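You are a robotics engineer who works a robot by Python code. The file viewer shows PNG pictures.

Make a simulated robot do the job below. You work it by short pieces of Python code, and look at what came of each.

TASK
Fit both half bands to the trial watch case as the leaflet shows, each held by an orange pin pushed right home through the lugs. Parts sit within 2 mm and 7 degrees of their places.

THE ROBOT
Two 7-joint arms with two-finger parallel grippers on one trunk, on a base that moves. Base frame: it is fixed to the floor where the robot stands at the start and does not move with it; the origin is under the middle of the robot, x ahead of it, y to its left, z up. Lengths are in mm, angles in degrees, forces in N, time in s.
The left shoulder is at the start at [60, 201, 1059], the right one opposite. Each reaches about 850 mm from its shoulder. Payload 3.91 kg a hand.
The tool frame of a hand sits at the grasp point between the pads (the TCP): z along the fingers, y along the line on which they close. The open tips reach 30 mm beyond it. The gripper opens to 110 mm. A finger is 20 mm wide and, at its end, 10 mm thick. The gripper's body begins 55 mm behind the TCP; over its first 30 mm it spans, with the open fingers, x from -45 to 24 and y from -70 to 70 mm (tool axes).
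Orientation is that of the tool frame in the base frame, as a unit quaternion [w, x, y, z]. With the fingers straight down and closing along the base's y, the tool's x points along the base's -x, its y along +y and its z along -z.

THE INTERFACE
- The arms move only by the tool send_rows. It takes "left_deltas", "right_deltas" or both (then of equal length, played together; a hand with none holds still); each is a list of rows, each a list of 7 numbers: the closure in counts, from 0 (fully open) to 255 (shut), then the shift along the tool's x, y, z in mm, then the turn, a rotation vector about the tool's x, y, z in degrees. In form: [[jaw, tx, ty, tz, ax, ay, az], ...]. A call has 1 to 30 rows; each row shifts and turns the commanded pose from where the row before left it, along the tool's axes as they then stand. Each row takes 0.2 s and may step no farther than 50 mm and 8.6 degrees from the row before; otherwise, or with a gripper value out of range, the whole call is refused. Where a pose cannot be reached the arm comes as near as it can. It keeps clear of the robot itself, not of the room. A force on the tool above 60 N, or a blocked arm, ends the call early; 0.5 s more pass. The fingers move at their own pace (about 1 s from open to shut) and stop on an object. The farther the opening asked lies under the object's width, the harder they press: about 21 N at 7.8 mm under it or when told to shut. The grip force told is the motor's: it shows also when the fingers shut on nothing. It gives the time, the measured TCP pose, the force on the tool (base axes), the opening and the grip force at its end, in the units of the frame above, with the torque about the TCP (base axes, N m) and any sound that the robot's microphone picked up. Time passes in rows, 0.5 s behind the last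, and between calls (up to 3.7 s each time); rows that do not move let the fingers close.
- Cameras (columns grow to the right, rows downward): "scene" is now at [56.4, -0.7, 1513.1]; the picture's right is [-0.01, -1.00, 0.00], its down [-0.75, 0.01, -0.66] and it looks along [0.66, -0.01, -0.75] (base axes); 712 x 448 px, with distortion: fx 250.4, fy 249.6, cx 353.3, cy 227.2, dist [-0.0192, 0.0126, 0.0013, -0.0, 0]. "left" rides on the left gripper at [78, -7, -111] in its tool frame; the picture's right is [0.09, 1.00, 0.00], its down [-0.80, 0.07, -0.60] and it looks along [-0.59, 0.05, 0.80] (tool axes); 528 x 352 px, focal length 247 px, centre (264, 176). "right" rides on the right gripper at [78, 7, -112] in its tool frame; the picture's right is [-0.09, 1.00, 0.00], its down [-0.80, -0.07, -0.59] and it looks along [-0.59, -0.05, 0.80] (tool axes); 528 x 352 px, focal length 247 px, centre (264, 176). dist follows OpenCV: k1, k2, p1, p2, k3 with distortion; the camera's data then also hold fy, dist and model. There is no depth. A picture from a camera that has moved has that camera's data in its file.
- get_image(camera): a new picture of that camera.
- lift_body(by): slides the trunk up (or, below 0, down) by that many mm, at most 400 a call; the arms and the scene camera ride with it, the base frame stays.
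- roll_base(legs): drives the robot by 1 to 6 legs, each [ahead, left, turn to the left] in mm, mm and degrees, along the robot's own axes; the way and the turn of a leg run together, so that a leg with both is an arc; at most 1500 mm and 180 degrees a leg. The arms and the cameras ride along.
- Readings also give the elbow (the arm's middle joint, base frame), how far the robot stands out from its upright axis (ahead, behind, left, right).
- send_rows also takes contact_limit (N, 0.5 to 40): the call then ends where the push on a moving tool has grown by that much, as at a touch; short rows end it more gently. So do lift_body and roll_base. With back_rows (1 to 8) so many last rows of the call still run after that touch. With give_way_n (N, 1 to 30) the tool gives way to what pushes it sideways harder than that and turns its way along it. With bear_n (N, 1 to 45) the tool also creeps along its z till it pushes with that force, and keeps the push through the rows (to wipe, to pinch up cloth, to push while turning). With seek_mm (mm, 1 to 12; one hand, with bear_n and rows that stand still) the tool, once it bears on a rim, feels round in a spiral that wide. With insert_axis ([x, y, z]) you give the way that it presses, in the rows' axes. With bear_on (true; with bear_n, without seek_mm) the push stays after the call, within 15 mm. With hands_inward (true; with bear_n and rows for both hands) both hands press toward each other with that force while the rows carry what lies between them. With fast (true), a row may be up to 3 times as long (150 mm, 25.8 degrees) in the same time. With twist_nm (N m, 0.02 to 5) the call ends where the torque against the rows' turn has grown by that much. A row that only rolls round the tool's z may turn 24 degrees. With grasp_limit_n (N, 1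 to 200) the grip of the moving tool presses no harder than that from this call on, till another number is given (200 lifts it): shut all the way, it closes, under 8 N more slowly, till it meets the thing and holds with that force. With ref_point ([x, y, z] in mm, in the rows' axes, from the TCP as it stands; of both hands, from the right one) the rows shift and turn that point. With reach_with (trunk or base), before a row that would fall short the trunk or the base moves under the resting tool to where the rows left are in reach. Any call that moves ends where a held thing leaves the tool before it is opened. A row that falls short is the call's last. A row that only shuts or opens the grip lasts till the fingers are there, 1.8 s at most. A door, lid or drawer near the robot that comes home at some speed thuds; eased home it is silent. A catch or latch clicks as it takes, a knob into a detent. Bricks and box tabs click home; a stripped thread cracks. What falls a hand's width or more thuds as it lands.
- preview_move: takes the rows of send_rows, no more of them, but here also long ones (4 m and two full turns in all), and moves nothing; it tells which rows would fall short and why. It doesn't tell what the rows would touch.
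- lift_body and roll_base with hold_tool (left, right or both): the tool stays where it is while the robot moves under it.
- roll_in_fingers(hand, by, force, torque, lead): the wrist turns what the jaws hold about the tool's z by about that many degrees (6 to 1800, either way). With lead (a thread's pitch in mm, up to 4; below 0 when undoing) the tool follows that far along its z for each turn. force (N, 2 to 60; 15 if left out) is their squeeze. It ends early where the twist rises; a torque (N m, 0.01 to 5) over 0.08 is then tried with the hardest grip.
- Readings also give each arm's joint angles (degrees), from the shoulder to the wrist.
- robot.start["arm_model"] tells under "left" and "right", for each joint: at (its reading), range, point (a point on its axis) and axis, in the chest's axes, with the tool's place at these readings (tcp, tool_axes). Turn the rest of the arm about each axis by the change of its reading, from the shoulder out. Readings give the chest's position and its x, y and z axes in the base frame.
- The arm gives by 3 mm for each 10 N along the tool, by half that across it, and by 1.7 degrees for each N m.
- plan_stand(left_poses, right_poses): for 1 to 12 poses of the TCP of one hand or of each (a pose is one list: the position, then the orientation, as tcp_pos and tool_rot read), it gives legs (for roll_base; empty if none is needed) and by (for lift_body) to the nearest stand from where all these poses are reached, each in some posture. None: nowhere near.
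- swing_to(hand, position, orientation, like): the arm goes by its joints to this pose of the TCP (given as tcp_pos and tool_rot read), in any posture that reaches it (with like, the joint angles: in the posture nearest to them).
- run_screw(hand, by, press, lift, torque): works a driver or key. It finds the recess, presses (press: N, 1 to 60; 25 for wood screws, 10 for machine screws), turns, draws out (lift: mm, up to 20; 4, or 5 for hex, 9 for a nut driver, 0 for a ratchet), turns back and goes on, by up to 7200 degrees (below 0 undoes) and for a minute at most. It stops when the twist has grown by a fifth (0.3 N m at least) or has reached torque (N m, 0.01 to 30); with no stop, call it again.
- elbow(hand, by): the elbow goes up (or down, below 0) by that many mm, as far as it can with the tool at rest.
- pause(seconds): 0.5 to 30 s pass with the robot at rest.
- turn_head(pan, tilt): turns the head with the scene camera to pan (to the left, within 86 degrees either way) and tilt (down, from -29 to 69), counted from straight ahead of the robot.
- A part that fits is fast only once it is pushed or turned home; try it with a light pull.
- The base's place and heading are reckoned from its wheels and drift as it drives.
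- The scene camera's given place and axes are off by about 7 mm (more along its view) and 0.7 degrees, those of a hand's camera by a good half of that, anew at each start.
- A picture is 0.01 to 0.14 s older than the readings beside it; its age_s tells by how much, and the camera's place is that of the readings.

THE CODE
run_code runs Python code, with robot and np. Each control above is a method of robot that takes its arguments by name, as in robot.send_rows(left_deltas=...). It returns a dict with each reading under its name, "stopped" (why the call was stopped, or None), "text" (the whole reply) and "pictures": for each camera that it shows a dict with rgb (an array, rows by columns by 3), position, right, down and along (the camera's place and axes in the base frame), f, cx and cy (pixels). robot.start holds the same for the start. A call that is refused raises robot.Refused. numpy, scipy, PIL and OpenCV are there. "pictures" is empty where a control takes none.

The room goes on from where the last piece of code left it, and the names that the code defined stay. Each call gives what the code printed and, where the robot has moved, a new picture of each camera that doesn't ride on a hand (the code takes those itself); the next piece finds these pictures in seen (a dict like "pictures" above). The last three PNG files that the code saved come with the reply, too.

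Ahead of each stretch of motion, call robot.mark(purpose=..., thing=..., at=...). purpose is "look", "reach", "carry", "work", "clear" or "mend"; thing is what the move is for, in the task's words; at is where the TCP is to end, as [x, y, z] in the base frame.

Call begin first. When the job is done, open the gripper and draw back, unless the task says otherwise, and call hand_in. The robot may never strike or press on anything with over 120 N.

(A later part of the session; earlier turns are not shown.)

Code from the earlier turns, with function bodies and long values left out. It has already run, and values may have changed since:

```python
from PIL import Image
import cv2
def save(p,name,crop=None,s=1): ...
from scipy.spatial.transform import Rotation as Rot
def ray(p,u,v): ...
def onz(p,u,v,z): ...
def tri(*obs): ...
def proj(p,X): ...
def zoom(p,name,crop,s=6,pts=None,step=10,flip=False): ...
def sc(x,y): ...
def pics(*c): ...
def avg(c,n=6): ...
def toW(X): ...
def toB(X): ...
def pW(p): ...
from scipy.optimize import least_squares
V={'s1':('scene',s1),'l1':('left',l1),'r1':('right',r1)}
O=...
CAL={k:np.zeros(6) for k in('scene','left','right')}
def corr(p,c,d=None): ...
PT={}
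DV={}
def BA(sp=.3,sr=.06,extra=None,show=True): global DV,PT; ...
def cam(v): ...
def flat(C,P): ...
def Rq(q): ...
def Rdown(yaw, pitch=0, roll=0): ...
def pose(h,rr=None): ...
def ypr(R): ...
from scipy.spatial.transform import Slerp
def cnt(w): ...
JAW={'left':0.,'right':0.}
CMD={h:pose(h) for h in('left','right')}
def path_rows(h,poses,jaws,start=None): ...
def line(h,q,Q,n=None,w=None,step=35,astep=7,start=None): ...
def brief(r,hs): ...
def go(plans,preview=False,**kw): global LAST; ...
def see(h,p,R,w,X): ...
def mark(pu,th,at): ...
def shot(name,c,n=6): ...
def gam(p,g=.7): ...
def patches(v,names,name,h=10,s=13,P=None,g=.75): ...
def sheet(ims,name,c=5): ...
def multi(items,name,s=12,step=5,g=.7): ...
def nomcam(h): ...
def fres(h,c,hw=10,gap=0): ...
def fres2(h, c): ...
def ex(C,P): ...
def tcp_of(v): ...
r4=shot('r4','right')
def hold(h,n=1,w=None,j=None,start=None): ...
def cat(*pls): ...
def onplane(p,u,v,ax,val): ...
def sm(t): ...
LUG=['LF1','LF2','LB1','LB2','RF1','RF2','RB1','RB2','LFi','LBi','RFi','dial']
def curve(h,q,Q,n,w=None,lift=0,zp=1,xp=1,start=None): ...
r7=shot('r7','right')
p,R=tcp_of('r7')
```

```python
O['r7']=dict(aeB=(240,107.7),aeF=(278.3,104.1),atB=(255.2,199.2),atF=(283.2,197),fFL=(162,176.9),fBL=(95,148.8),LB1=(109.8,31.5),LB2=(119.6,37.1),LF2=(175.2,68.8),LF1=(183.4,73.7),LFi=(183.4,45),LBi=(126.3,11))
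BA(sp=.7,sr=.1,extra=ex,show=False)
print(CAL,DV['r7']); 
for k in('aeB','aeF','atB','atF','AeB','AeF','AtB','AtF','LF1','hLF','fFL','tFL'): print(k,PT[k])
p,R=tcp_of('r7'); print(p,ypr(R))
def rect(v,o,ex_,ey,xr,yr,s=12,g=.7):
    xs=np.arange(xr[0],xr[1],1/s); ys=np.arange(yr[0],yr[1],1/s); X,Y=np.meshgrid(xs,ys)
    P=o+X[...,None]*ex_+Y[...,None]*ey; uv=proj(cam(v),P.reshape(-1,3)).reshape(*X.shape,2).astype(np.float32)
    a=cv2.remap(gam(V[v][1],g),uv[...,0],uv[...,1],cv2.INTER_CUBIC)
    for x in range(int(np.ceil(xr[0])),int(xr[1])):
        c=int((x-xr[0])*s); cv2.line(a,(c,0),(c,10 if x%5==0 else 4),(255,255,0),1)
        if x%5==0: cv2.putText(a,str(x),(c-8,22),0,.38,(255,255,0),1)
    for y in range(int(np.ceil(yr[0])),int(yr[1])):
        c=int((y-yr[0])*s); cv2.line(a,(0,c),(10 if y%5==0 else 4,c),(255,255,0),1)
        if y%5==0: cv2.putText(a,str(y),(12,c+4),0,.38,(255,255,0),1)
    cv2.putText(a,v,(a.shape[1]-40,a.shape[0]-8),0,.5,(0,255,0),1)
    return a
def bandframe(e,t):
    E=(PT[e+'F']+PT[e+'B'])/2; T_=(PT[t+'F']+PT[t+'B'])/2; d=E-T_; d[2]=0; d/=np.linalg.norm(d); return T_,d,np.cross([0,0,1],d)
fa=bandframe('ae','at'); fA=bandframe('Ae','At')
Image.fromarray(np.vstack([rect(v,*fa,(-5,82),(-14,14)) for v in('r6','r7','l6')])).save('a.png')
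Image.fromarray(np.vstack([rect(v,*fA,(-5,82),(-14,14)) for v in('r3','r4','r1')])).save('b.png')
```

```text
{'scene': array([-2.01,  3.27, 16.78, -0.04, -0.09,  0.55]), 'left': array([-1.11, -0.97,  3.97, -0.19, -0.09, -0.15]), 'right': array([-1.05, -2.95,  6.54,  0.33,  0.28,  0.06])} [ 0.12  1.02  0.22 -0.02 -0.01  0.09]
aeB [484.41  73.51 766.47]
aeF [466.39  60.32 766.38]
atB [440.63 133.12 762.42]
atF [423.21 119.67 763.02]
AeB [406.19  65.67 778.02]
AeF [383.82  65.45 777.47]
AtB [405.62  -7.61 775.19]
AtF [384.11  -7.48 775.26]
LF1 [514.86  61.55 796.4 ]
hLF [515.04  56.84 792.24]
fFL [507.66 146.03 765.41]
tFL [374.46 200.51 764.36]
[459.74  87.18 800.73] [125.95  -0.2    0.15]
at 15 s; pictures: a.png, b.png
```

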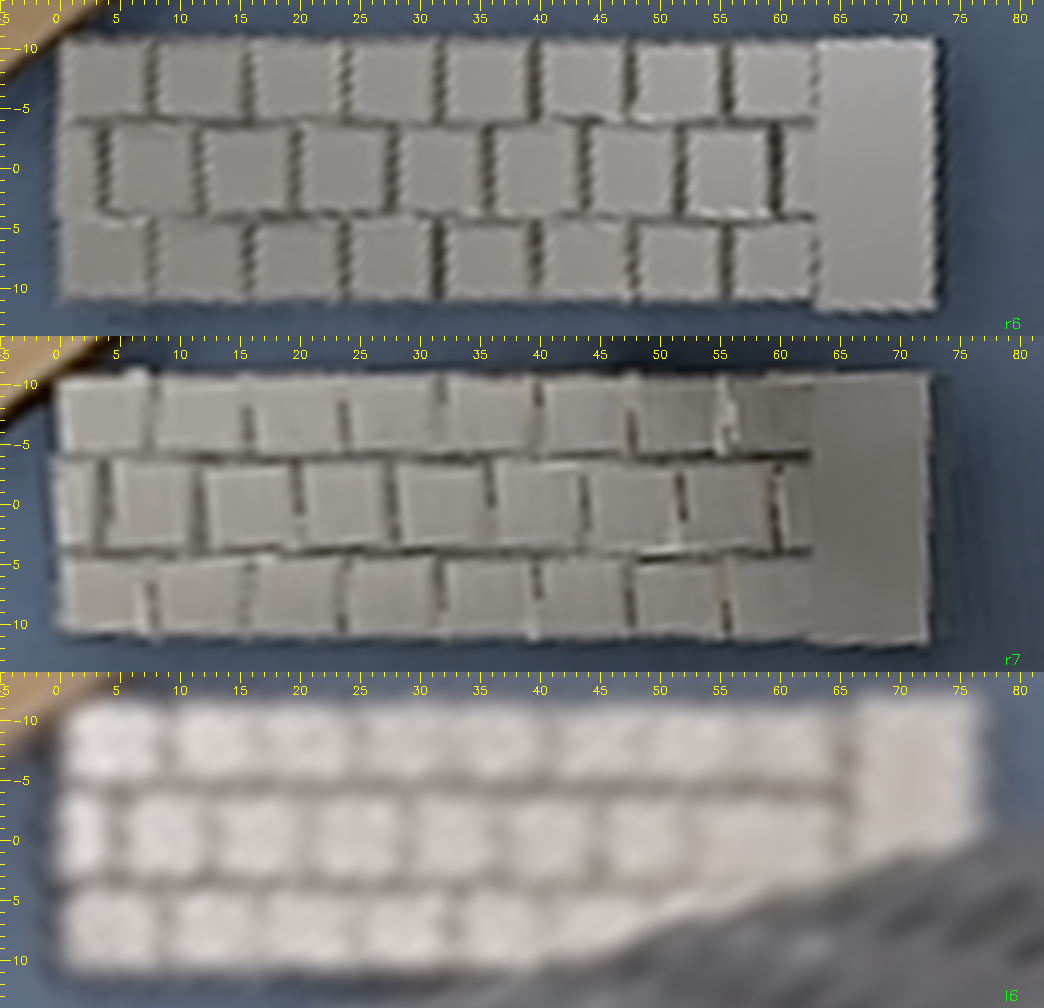

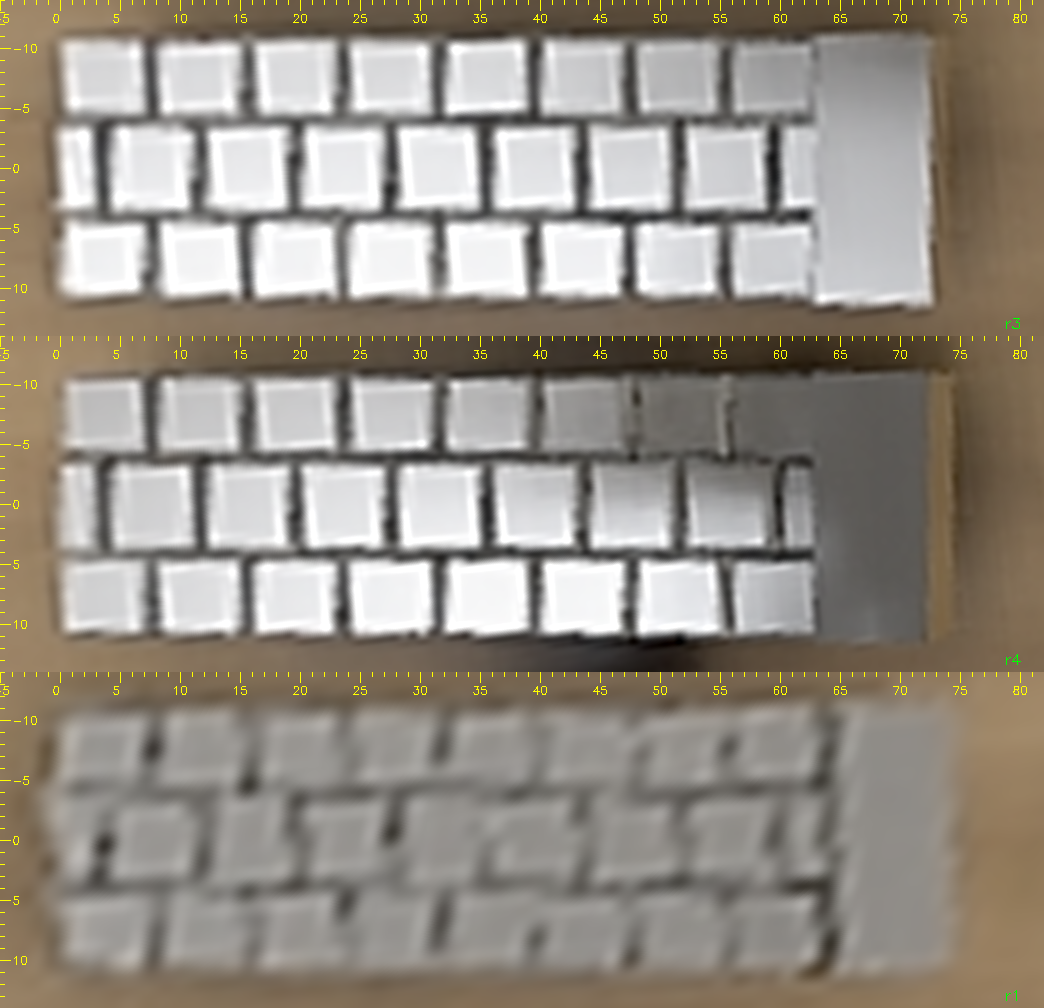

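```python
Q=Rdown(126.25,0.15,-0.1)
a=line('right',(455.7,94.2,792),Q,n=2,w=32)
b=line('right',(455.7,94.2,784),Q,n=10,w=32,start=a[0][-1])
go({'right':cat(a,b)},contact_limit=3)
r8=shot('r8','right'); p,R=tcp_of('r8'); print(p,ypr(R))
zoom(gam(r8),'a.png',(60,0,350,225),4.5,pts=proj(cam('r8'),np.array([PT[k] for k in LUG+['aeF','aeB','atF','atB','fFL','fBL']])))
```

```text
t 17.4 stopped: stopped in row 8 (right hand): the force on the tool changed by as much as was asked; the commanded pose now lies on the row's line, as far along as the tool got
right pos [456.49  93.46 790.3 ] ypr [126.3    0.25   0.04] | cmd [456.49  93.46 790.3 ] [126.3    0.25   0.04] | F [1.06 0.31 0.  ] T [-0.01 -0.02  0.01] open 31.9 grip 0.0
  > right joints allow a turn about the tool's z of: [300.0, -120.0]
  > stopped in row 8 (right hand): the force on the tool changed by as much as was asked; the commanded pose now lies on the row's line, as far along as the tool got
chest [264.1, 133.9, 1057.1] [259.1, 132.9, -16.1]
[456.63  93.06 790.66] [126.25   0.26  -0.04]
at 17 s; pictures: scene, a.png
```

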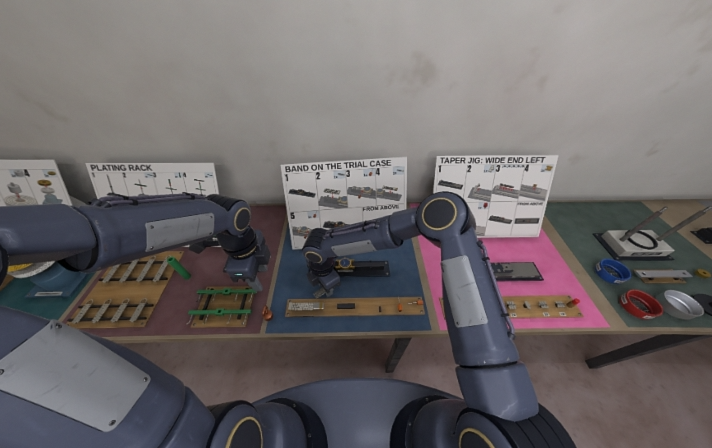

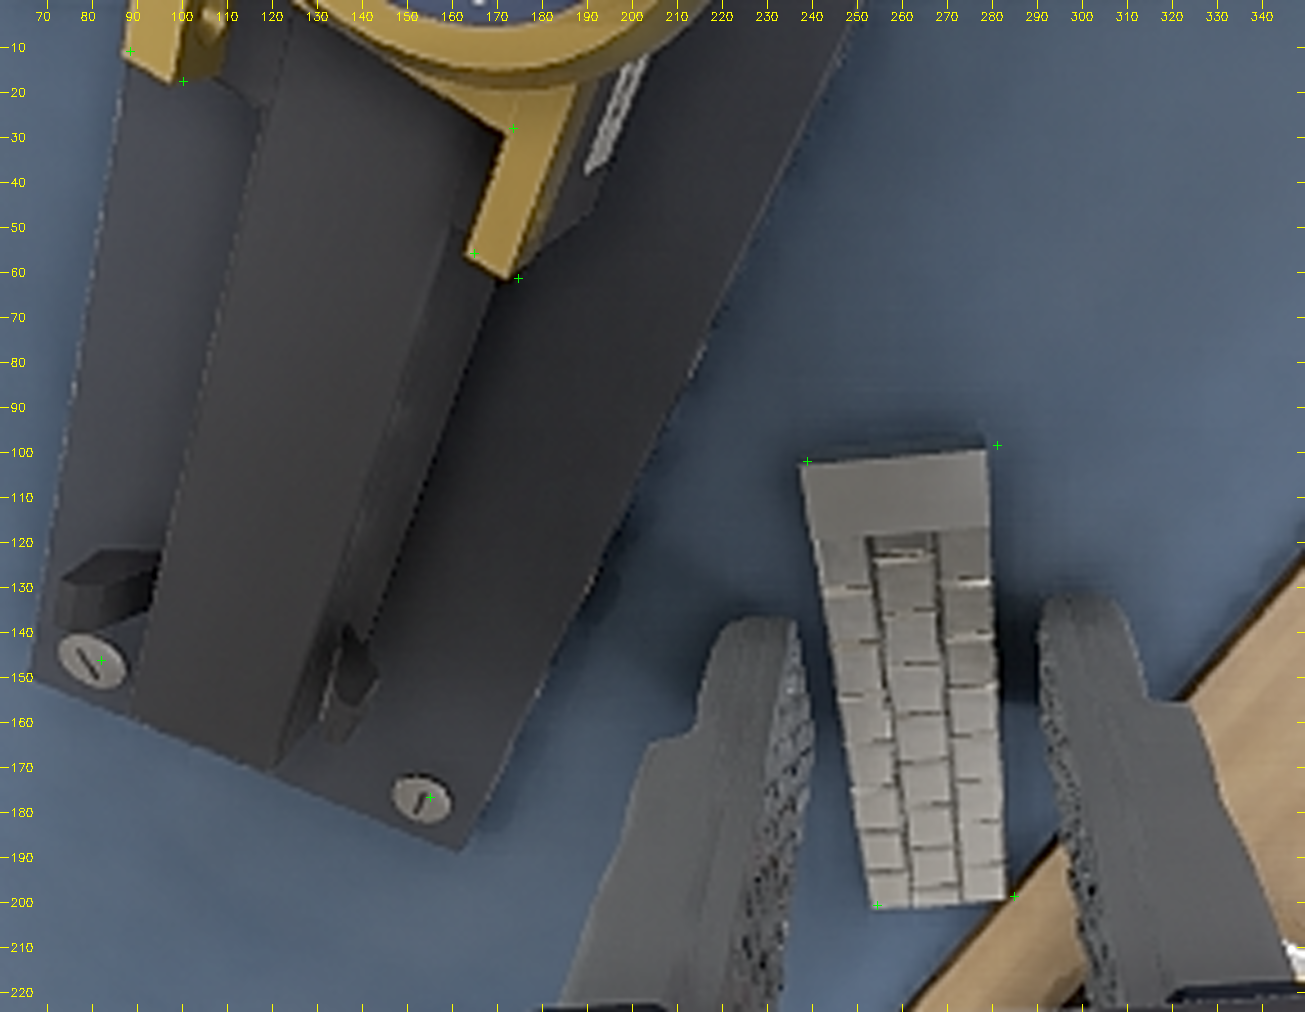

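```python
def pnp(v,obs,sp=.8,sr=.12):
    h=V[v][0]; ns=list(obs); X=np.array([PT[n] for n in ns]); U=np.array([obs[n] for n in ns])
    f=lambda d:np.r_[((proj(corr(V[v][1],CAL[h],d),X)-U)/.3).ravel(),d/np.array([sp]*3+[sr]*3)]
    s=least_squares(f,np.zeros(6)); DV[v]=s.x; p,R=tcp_of(v); print(v,'dv',s.x,'rms',round(float(np.sqrt((s.fun[:-6]**2).mean())*.3),2),'tcp',p,ypr(R)); return p,R
pnp('r8',dict(aeB=(237.3,102.8),aeF=(279,99),atB=(253.3,201.6),atF=(283,199.3),fFL=(153.3,177.3),fBL=(80,146.4),LF1=(172.5,61.8),LF2=(162.6,56.2),LB2=(98,18.3),LB1=(86.4,11.8),LFi=(171.8,29)))
go({'right':cat(hold('right',5),hold('right',1,j=255))},bear_n=2,grasp_limit_n=7)
r9=shot('r9','right'); p,R=tcp_of('r9'); print(p,ypr(R))
multi([(r8,(225,85,295,210)),(r9,(225,85,295,210))],'a.png',s=9)
multi([(r8,(70,0,190,190)),(r9,(70,0,190,190))],'b.png',s=6)
```

```text
r8 dv [-0.51 -0.43  0.15 -0.16  0.    0.15] rms 0.23 tcp [455.94  92.24 790.63] [126.4    0.13   0.06]
t 20.2 stopped: None
right pos [456.61  93.39 790.4 ] ypr [126.3    0.38  -0.15] | cmd [456.49  93.46 790.3 ] [126.3    0.25   0.04] | F [ 0.59 -0.25  1.8 ] T [ 0.04 -0.03 -0.07] open 21.7 grip 5.8
  > left_mean force: [-0.01, 0.11, -0.03]
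  > right_mean force: [0.28, 0.11, 2.09]
  > right joints allow a turn about the tool's z of: [300.0, -120.0]
chest [264.1, 134.0, 1057.2] [259.1, 132.9, -16.1]
[454.67  91.85 790.7 ] [126.27   0.28  -0.1 ]
at 20 s; pictures: scene, a.png, b.png
```

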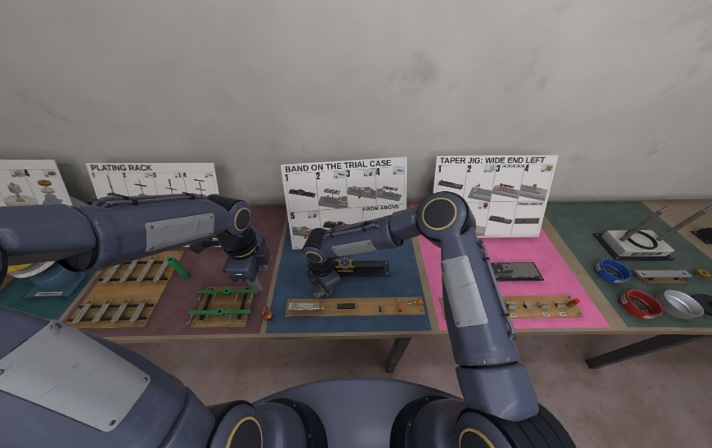

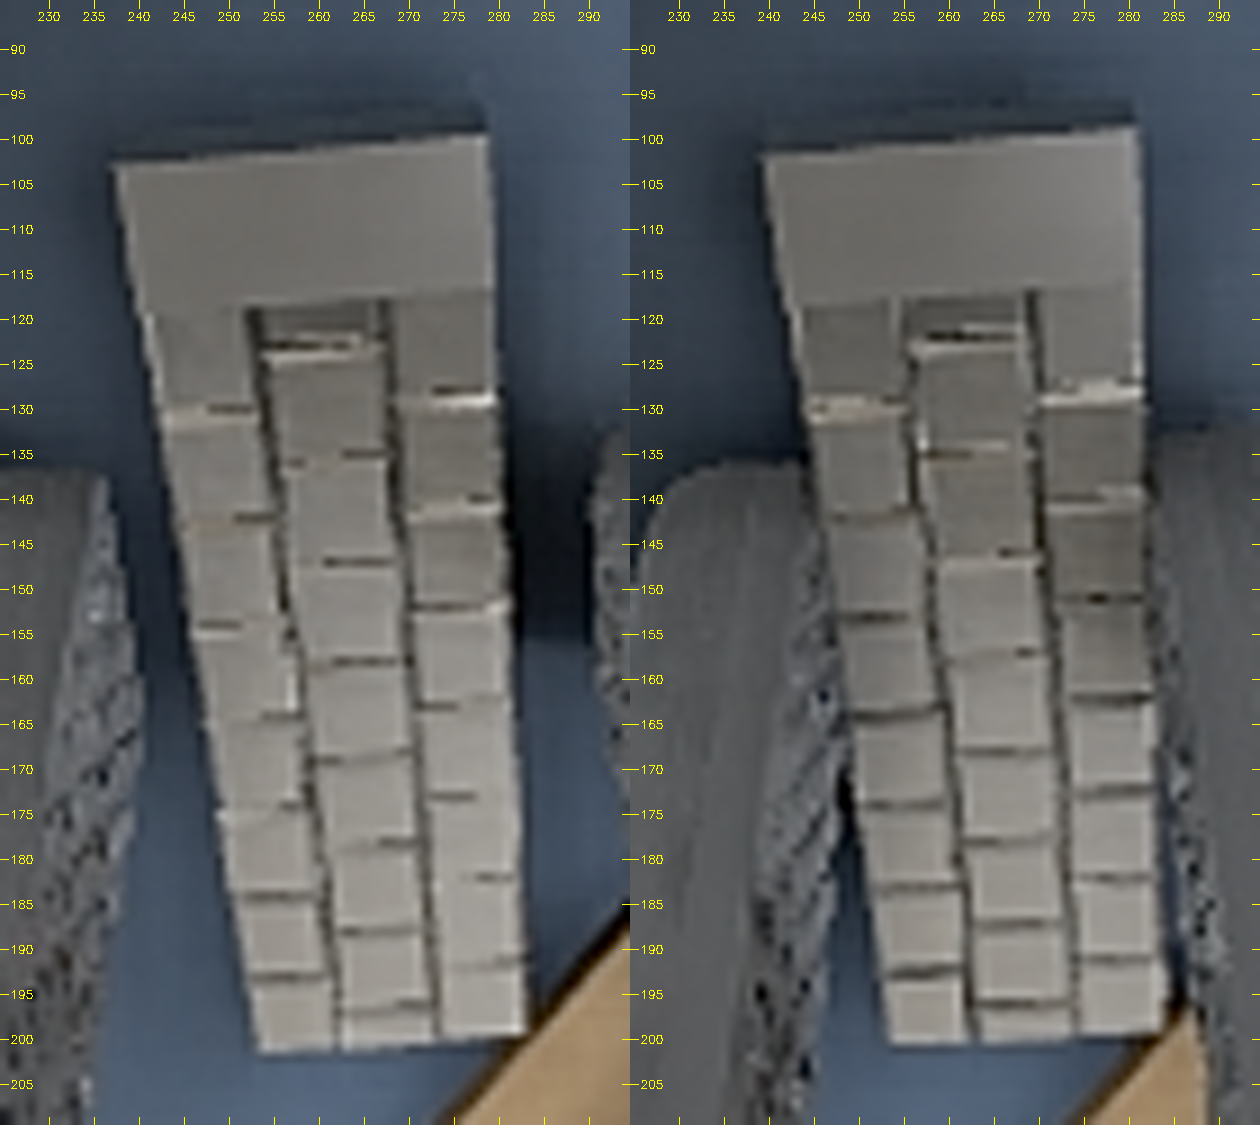

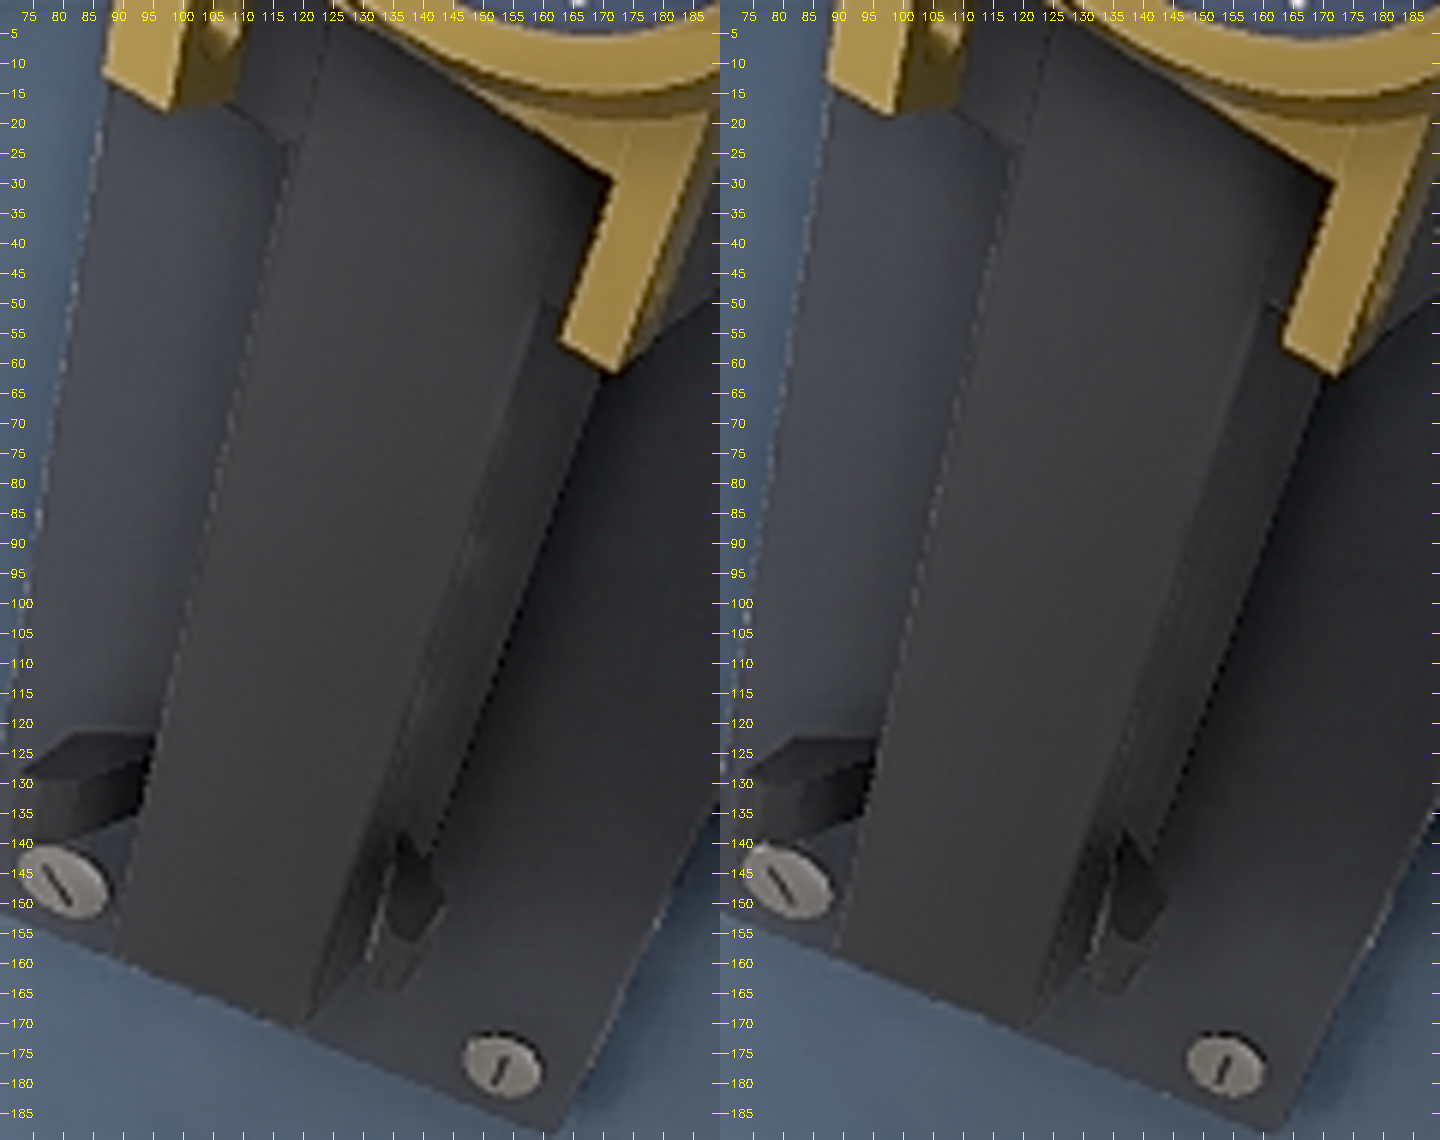

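```python
mark('carry','short half band',(529.8,85,819))
go({'right':line('right',CMD['right'][0]+[1,0,16],CMD['right'][1],n=3)})
r10=shot('r10','right'); p,R=tcp_of('r10'); print(p,ypr(R))
multi([(r9,(225,85,295,210)),(r10,(225,85,295,210))],'a.png',s=9)
```

```text
t 21.2 stopped: None
right pos [456.27  94.22 805.8 ] ypr [126.3    0.25   0.04] | cmd [457.49  93.46 806.3 ] [126.3    0.25   0.04] | F [ 0.55  0.99 -0.8 ] T [0.01 0.   0.01] open 21.7 grip 6.0
  > right joints allow a turn about the tool's z of: [300.0, -120.0]
chest [264.1, 133.9, 1057.2] [259.0, 132.9, -16.1]
[456.2   91.96 806.34] [126.39   0.24  -0.12]
at 21 s; pictures: scene, a.png
```

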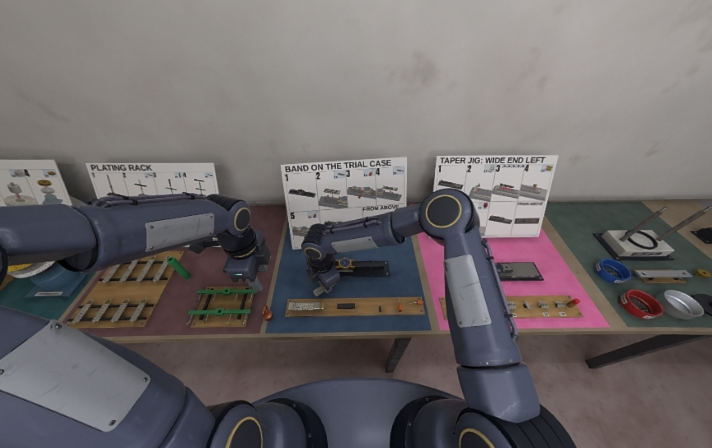

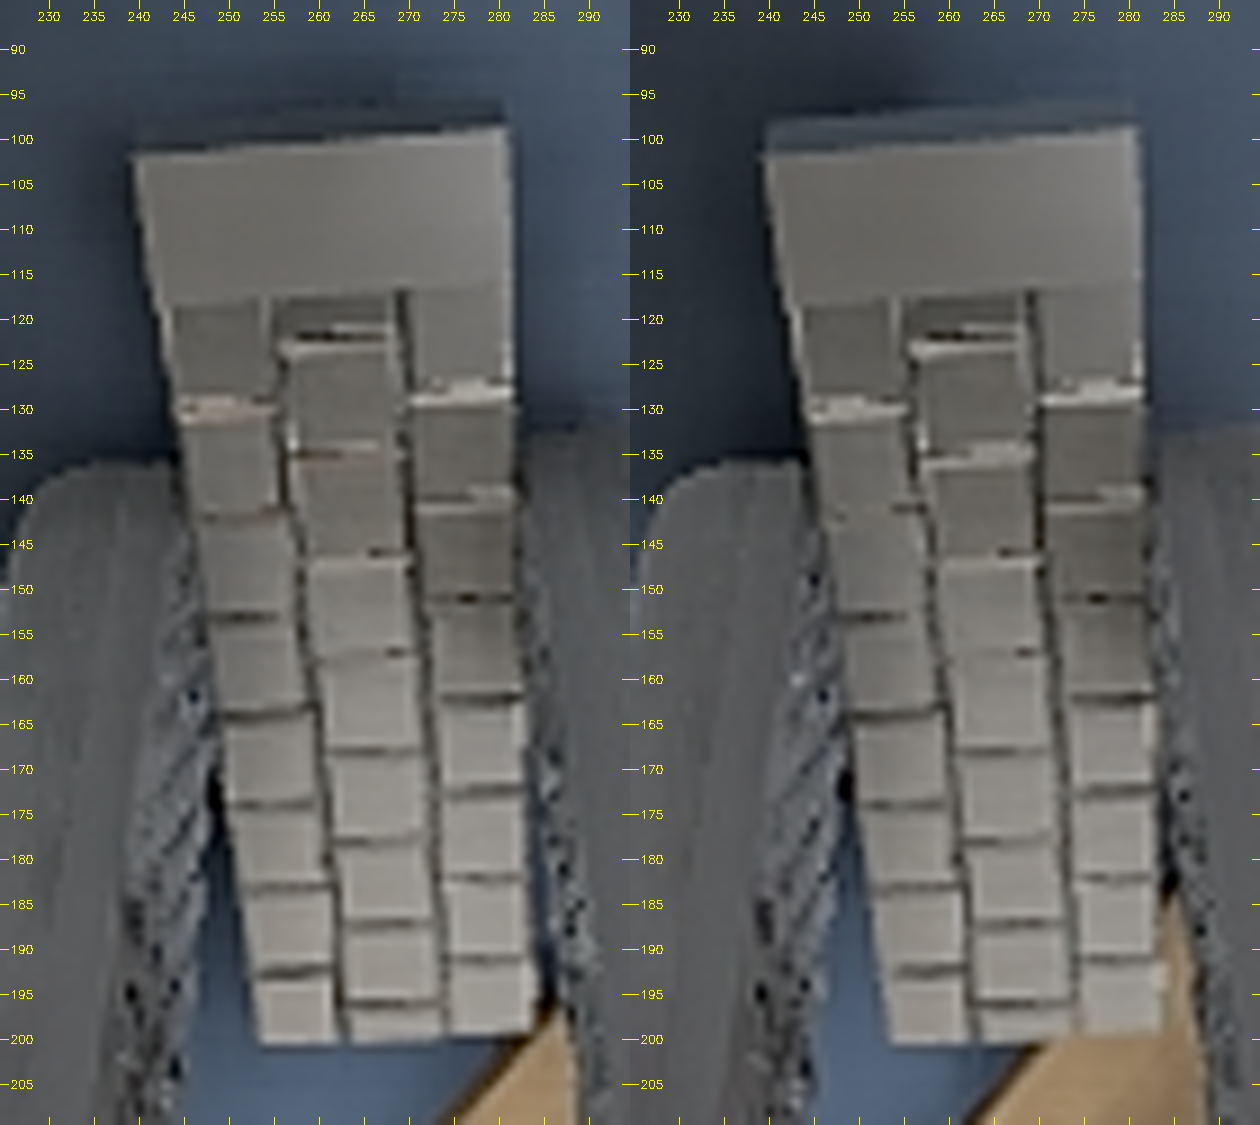

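```python
def tcam(h): return corr(nomcam(h),CAL[h])
tc=tcam('right')
HA=dict(eB=onz(tc,239.3,102,24.2),eF=onz(tc,281.2,98.5,24.2),tB=onz(tc,253.3,200.8,27.3),tF=onz(tc,284,199.3,27.3)); print(HA)
dy=np.degrees(np.arctan2(*((HA['eB']+HA['eF']-HA['tB']-HA['tF'])[[1,0]]))); print('band yaw in tool',dy)
p0=CMD['right'][0]; p1=np.array([529.6,87.0,832.]); y1=90.1+dy
n=9; poses=[]
for t in np.arange(1,n+1)/n:
    q=p0+(p1-p0)*sm((t-.1)/.9); q[2]=p0[2]+(p1[2]-p0[2])*sm(t*2.3)+6*np.sin(np.pi*t); poses.append((q,Rdown(126.3+(y1-126.3)*sm(t),0.2)))
go({'right':(poses,[255]*n)})
r11=shot('r11','right'); p,R=tcp_of('r11'); print(p,ypr(R))
LUG+=['RBi']
zoom(gam(r11),'a.png',(180,0,350,225),5,pts=proj(cam('r11'),np.array([PT[k] for k in LUG]+[p+R@x for x in HA.values()])))
zoom(gam(r11),'b.png',(205,0,305,125),9,step=5)
```

```text
{'eB': array([ 32.27, -10.67,  24.2 ]), 'eF': array([32.22, 11.51, 24.2 ]), 'tB': array([-40.63, -11.42,  27.3 ]), 'tF': array([-41.16,  10.45,  27.3 ])}
band yaw in tool 0.709246182113083
t 23.6 stopped: None
right pos [531.97  88.7  831.3 ] ypr [90.57  0.18 -0.14] | cmd [529.6  87.  832. ] [90.81  0.2   0.  ] | F [ 1.04 -0.01 -0.4 ] T [-0.01 -0.01  0.01] open 21.7 grip 5.9
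  > right joints allow a turn about the tool's z of: [250.0, -140.0]
chest [264.2, 133.9, 1057.1] [259.1, 132.9, -16.1]
[530.47  88.03 832.05] [90.57  0.24 -0.21]
Traceback (most recent call last):
  File "code31", line 13, in <module>
    zoom(gam(r11),'a.png',(180,0,350,225),5,pts=proj(cam('r11'),np.array([PT[k] for k in LUG]+[p+R@x for x in HA.values()])))
                                                                          ~~^^^
KeyError: 'RBi'
at 24 s; pictures: scene
```

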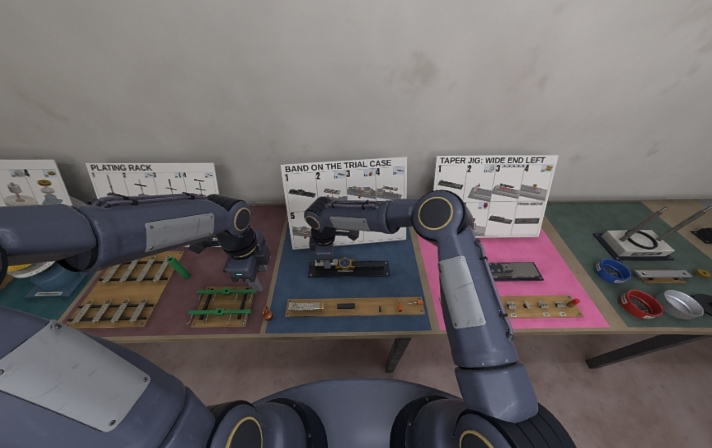

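```python
LUG.remove('RBi')
zoom(gam(r11),'a.png',(180,0,350,225),5,pts=proj(cam('r11'),np.array([PT[k] for k in LUG+['fFL','fBL']]+[p+R@x for x in HA.values()])))
zoom(gam(r11),'b.png',(205,0,305,125),9,step=5)
```

```text
at 24 s; pictures: a.png, b.png
```

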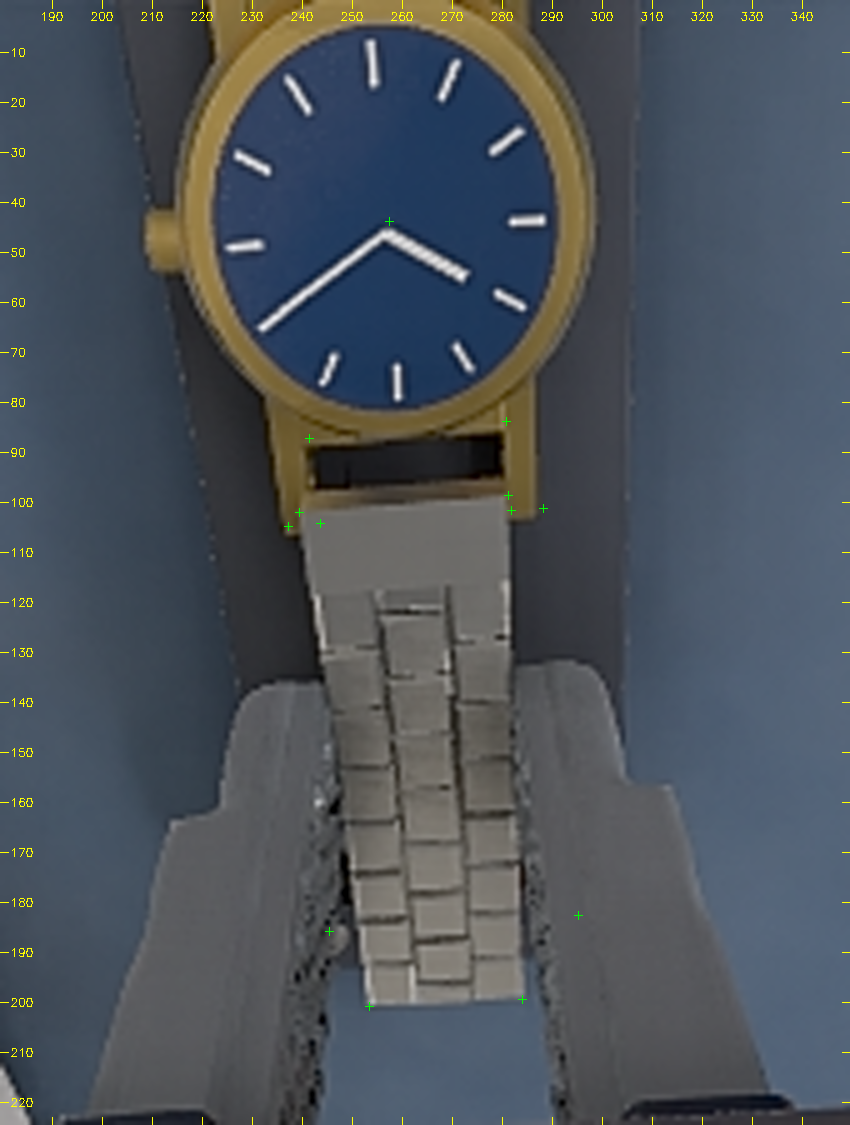

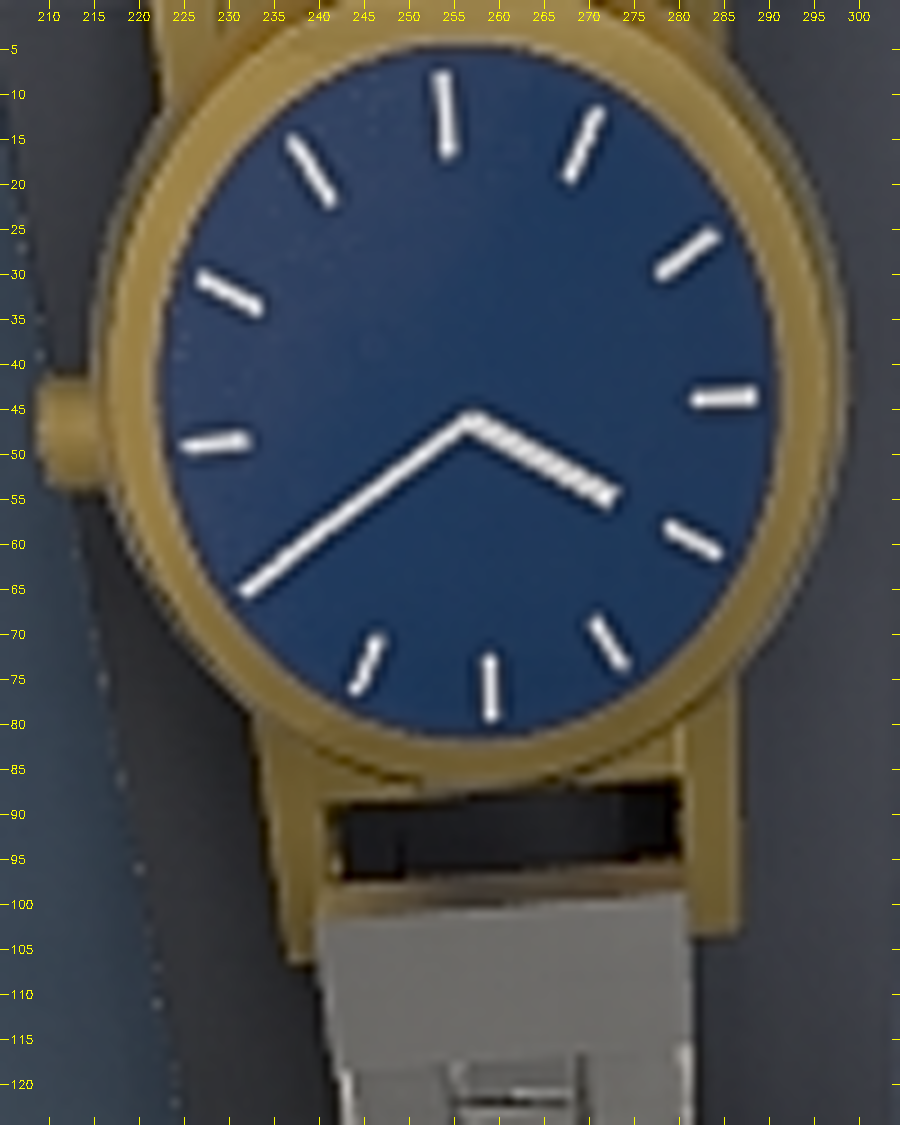

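```python
def blob(p,u,v,rad):
    A=p['f32'].min(2); H,W_=A.shape
    for it in range(4):
        x0,x1,y0,y1=int(u-rad-1),int(u+rad+2),int(v-rad-1),int(v+rad+2)
        if x0<0 or y0<0 or x1>W_ or y1>H: return None
        a=A[y0:y1,x0:x1]; X,Y=np.meshgrid(np.arange(x0,x1),np.arange(y0,y1)); m=(X-u)**2+(Y-v)**2<=rad**2
        bg=np.median(a[m]); pk=a[m].max()
        if pk-bg<45: return None
        w=np.clip(a-bg-.25*(pk-bg),0,None)*m; u,v=(w*X).sum()/w.sum(),(w*Y).sum()/w.sum()
    return float(u),float(v)
for i in range(12):
    a=np.radians(30*i); PT['m%02d'%i]=PT['dial']+15.3*np.array([np.cos(a),np.sin(a),0])
MK=['m%02d'%i for i in range(12)]
def marks(v,only=None):
    c=cam(v); out={}
    for n in (only or MK):
        u,w=proj(c,PT[n])[0]; rad=2.9*247/((PT[n]-c['position'])@c['along'])
        b=blob(V[v][1],u,w,rad)
        if b and np.hypot(b[0]-u,b[1]-w)<rad: out[n]=b
    return out
O['r11']=dict(dial=(256.8,46.3),LF1=(287,103.4),LB1=(236.4,107),LFi=(280,86),LBi=(240.7,89.3))
for v in('r2','r3','r6','r7','r4','r5','r11'):
    m=marks(v); O[v].update(m); print(v,len(m))
def ex(C,P):
    z=np.array([P[k][2] for k in('LF1','LF2','LB1','LB2','RF1','RF2','RB1','RB2')]); zm=np.array([P[k][2] for k in MK])
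    return np.r_[flat(C,P),(z-z.mean())/.1,(zm-zm.mean())/.1,fres2('right',C['right']),fres2('left',C['left'])]
BA(sp=.7,sr=.12,extra=ex)
def report(v,H):
    p,R=tcp_of(v); w={k:p+R@x for k,x in H.items()}; E=(w['eB']+w['eF'])/2; T_=(w['tB']+w['tF'])/2
    print('tcp',p,ypr(R),'end',E,'tail',T_)
report('r11',HA); print('gap mid',(PT['LF2']+PT['LB2']+PT['LF1']+PT['LB1'])/4,(PT['LFi']+PT['LBi'])/2,(PT['RF2']+PT['RB2']+PT['RF1']+PT['RB1'])/4,np.mean([PT[k] for k in MK],0))
```

```text
r2 11
r3 12
r6 12
r7 3
r4 5
r5 4
r11 11
scene [-2.02  3.22 16.73 -0.04 -0.1   0.55] +- [3.54 3.48 2.35 0.26 0.25 0.19]
left [-1.13 -0.95  3.91 -0.18 -0.08 -0.17] +- [0.37 0.44 0.64 0.15 0.12 0.09]
right [-1.04 -2.89  6.34  0.35  0.28  0.07] +- [0.27 0.26 0.48 0.09 0.09 0.08]
l1 [-0.89  0.45  1.03  0.09  0.08 -0.21] ({}, 0.2)
r1 [ 0.1   0.2  -0.21  0.02 -0.01  0.05] ({}, 0.13)
s1 [ 0.02  0.06 -0.16  0.03  0.   -0.02] ({}, 0.22)
r2 [ 0.63 -0.06 -0.14 -0.08 -0.01  0.02] ({'LF1': (0.7, 0.2), 'm05': (0.2, 1.0)}, 0.2)
r3 [-0.49  0.08 -0.25  0.07  0.09 -0.  ] ({'m01': (-1.0, 0.4)}, 0.2)
l2 [ 0.11 -0.29  0.29 -0.07 -0.05  0.  ] ({}, 0.12)
l3 [ 0.03 -0.14  0.36 -0.05 -0.03  0.  ] ({}, 0.14)
r4 [-0.2   0.21 -0.48 -0.   -0.08 -0.09] ({}, 0.14)
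r5 [ 0.67 -0.31 -0.71  0.02  0.06  0.03] ({}, 0.11)
r6 [-0.1  -0.3   0.05 -0.01 -0.01  0.03] ({'m01': (-0.1, 0.8)}, 0.17)
l6 [ 0.18 -0.21  0.28 -0.05 -0.05 -0.05] ({}, 0.23)
r7 [ 0.17  1.21  0.28 -0.01  0.    0.12] ({}, 0.18)
r11 [-0.29 -0.67 -0.23 -0.06  0.03  0.07] ({}, 0.14)
AeB [406.21  65.82 778.24] +- [0.31 0.36 0.85]
AeF [383.84  65.6  777.69] +- [0.33 0.36 0.82]
AtB [405.62  -7.47 775.37] +- [0.33 0.4  0.71]
AtF [384.11  -7.34 775.44] +- [0.34 0.41 0.71]
BeB [405.05 199.56 778.07] +- [0.38 0.44 0.75]
BeF [382.35 199.69 777.51] +- [0.39 0.44 0.77]
LB1 [544.44  61.63 796.62] +- [0.4  0.35 0.62]
LB2 [540.79  61.58 796.63] +- [0.39 0.35 0.62]
LBi [540.74  51.83 796.6 ] +- [0.41 0.34 0.68]
LF0 [516.24  61.25 787.64] +- [1.08 0.52 1.27]
LF1 [514.95  61.71 796.58] +- [0.35 0.33 0.61]
LF2 [518.57  61.73 796.61] +- [0.35 0.33 0.61]
LFi [518.84  51.73 796.45] +- [0.36 0.33 0.66]
RB1 [544.41  -0.65 796.61] +- [0.45 0.37 0.62]
RB2 [540.84  -0.52 796.62] +- [0.44 0.37 0.62]
RF0 [514.73  -0.07 789.01] +- [1.12 1.06 1.3 ]
RF1 [514.86  -0.47 796.62] +- [0.39 0.36 0.61]
RF2 [518.6   -0.61 796.64] +- [0.4  0.36 0.61]
RFi [518.99   9.14 796.17] +- [0.41 0.35 0.64]
aeB [484.4   73.76 766.31] +- [0.36 0.71 2.  ]
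aeF [466.39  60.46 766.54] +- [0.36 0.38 1.03]
atB [440.63 133.24 762.65] +- [0.39 0.5  0.87]
atF [423.21 119.79 763.25] +- [0.39 0.46 0.88]
dial [529.72  30.5  801.01] +- [0.39 0.33 0.66]
fBL [551.65 146.26 765.65] +- [0.45 0.44 0.73]
fBR [ 551.26 -110.4   765.65] +- [0.87 0.74 0.76]
fFL [507.65 146.15 765.65] +- [0.38 0.42 0.73]
fFR [ 507.42 -110.4   765.65] +- [0.58 0.57 0.75]
hLB [541.05  56.88 791.99] +- [0.5  0.36 0.77]
hLF [515.04  56.97 792.47] +- [0.46 0.34 0.69]
hRB [541.1    3.85 791.65] +- [0.53 0.39 0.82]
hRF [515.06   4.02 792.28] +- [0.45 0.4  0.67]
laLb [515.28  55.7  769.03] +- [0.42 0.34 0.72]
laLt [515.67  55.51 779.19] +- [0.41 0.33 0.69]
laRb [515.43   5.24 768.32] +- [0.41 0.37 0.71]
laRt [515.34   5.47 779.45] +- [0.41 0.36 0.68]
m00 [543.74  30.56 800.7 ] +- [0.41 0.34 0.61]
m01 [541.06  36.91 800.7 ] +- [0.42 0.35 0.61]
m02 [536.82  42.63 800.7 ] +- [0.4  0.34 0.6 ]
m03 [529.79  44.41 800.71] +- [0.37 0.33 0.6 ]
m04 [522.82  42.56 800.68] +- [0.36 0.32 0.6 ]
m05 [517.75  37.44 800.67] +- [0.35 0.32 0.6 ]
m06 [515.91  30.43 800.72] +- [0.36 0.32 0.6 ]
m07 [517.7   23.55 800.68] +- [0.37 0.33 0.6 ]
m08 [522.82  18.32 800.68] +- [0.38 0.33 0.6 ]
m09 [529.68  16.64 800.7 ] +- [0.4  0.35 0.6 ]
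m10 [536.83  18.38 800.69] +- [0.41 0.34 0.61]
m11 [541.9   23.49 800.71] +- [0.41 0.34 0.61]
p1t [ 422.87 -134.07  776.39] +- [0.53 0.68 1.12]
p2t [ 399.6  -160.56  767.14] +- [0.54 0.73 1.12]
tBL [414.7  200.71 764.55] +- [0.38 0.44 0.76]
tBR [ 414.57 -200.02  764.59] +- [0.73 0.78 0.79]
tFL [374.5  200.61 764.63] +- [0.41 0.45 0.77]
tFR [ 374.53 -199.75  764.57] +- [0.61 0.75 0.78]
tcp [530.02  87.25 831.73] [90.64  0.18 -0.18] end [530.04  55.08 807.43] tail [530.13 128.23 804.56]
gap mid [529.69  61.66 796.61] [529.79  51.78 796.52] [529.68  -0.56 796.62] [529.73  30.44 800.7 ]
at 24 s; pictures: none, as the robot has not moved
```

```python
for v in O: O[v].pop('m01',None)
O['r2'].pop('m05'); MK.remove('m01')
def fix(v,extra={}):
    DV.pop(v,None)
    m=marks(v); pnp(v,{**m,**extra}); m=marks(v); print(len(m),'marks'); return pnp(v,{**m,**extra})
go({'right':line('right',CMD['right'][0]+[-0.5,-2.0,-4.0],CMD['right'][1],n=2)})
r12=shot('r12','right'); fix('r12'); report('r12',HA)
zoom(gam(r12),'b.png',(215,60,305,135),12,step=5)
```

```text
t 24.4 stopped: None
right pos [528.43  85.81 827.5 ] ypr [90.57  0.18 -0.14] | cmd [529.1  85.  828. ] [90.81  0.2   0.  ] | F [0.09 0.76 2.4 ] T [0.01 0.04 0.  ] open 21.8 grip 5.8
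  > right joints allow a turn about the tool's z of: [260.0, -140.0]
chest [264.1, 133.9, 1057.2] [259.1, 132.9, -16.1]
r12 dv [ 0.38 -2.28 -0.5  -0.12 -0.02 -0.01] rms 0.11 tcp [528.7   84.62 827.02] [90.55  0.14 -0.23]
11 marks
r12 dv [ 0.48 -2.42 -0.1  -0.13 -0.02 -0.01] rms 0.13 tcp [528.81  84.46 827.41] [90.54  0.13 -0.23]
tcp [528.81  84.46 827.41] [90.54  0.13 -0.23] end [528.79  52.27 803.13] tail [529.02 125.42 800.21]
at 24 s; pictures: scene, b.png
```

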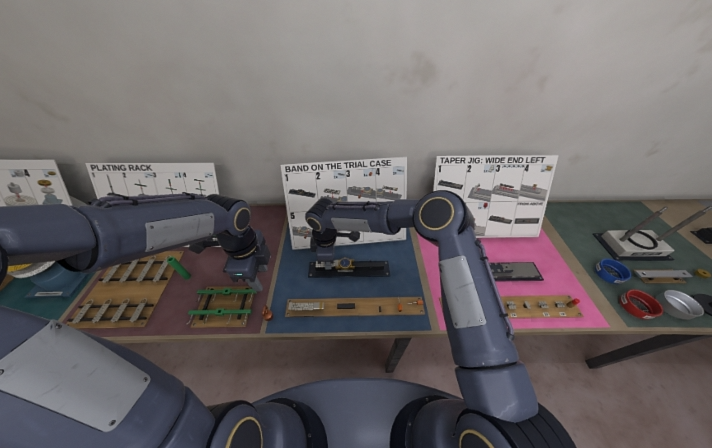

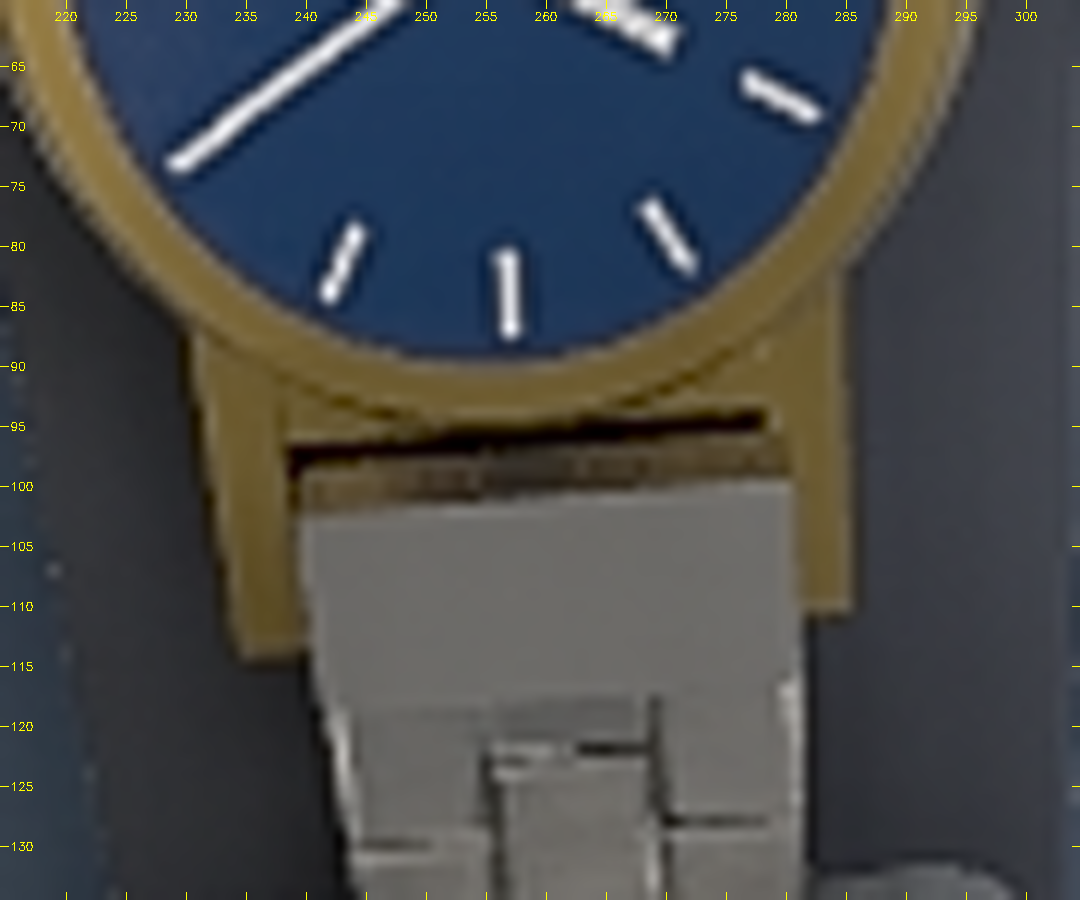

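```python
go({'right':line('right',CMD['right'][0]+[0.8,0.4,0.0],CMD['right'][1],n=1)})
r13=shot('r13','right'); fix('r13'); report('r13',HA)
multi([(r12,(225,80,295,210)),(r13,(225,80,295,210))],'a.png',s=9)
```

```text
t 24.9 stopped: None
right pos [529.57  85.82 827.3 ] ypr [90.57  0.09 -0.07] | cmd [529.9  85.4 828. ] [90.81  0.2   0.  ] | F [ 0.11  0.34 -0.5 ] T [-0.02 -0.01  0.  ] open 21.7 grip 5.8
  > right joints allow a turn about the tool's z of: [250.0, -140.0]
chest [264.2, 133.9, 1057.1] [259.1, 132.9, -16.1]
r13 dv [ 0.58 -0.61 -0.1  -0.03 -0.03 -0.  ] rms 0.14 tcp [528.65  85.02 827.04] [90.58  0.08 -0.28]
11 marks
r13 dv [ 0.58 -0.61 -0.1  -0.03 -0.03 -0.  ] rms 0.14 tcp [528.65  85.02 827.04] [90.58  0.08 -0.28]
tcp [528.65  85.02 827.04] [90.58  0.08 -0.28] end [528.68  52.81 802.79] tail [528.86 125.96 799.79]
at 25 s; pictures: scene, a.png
```

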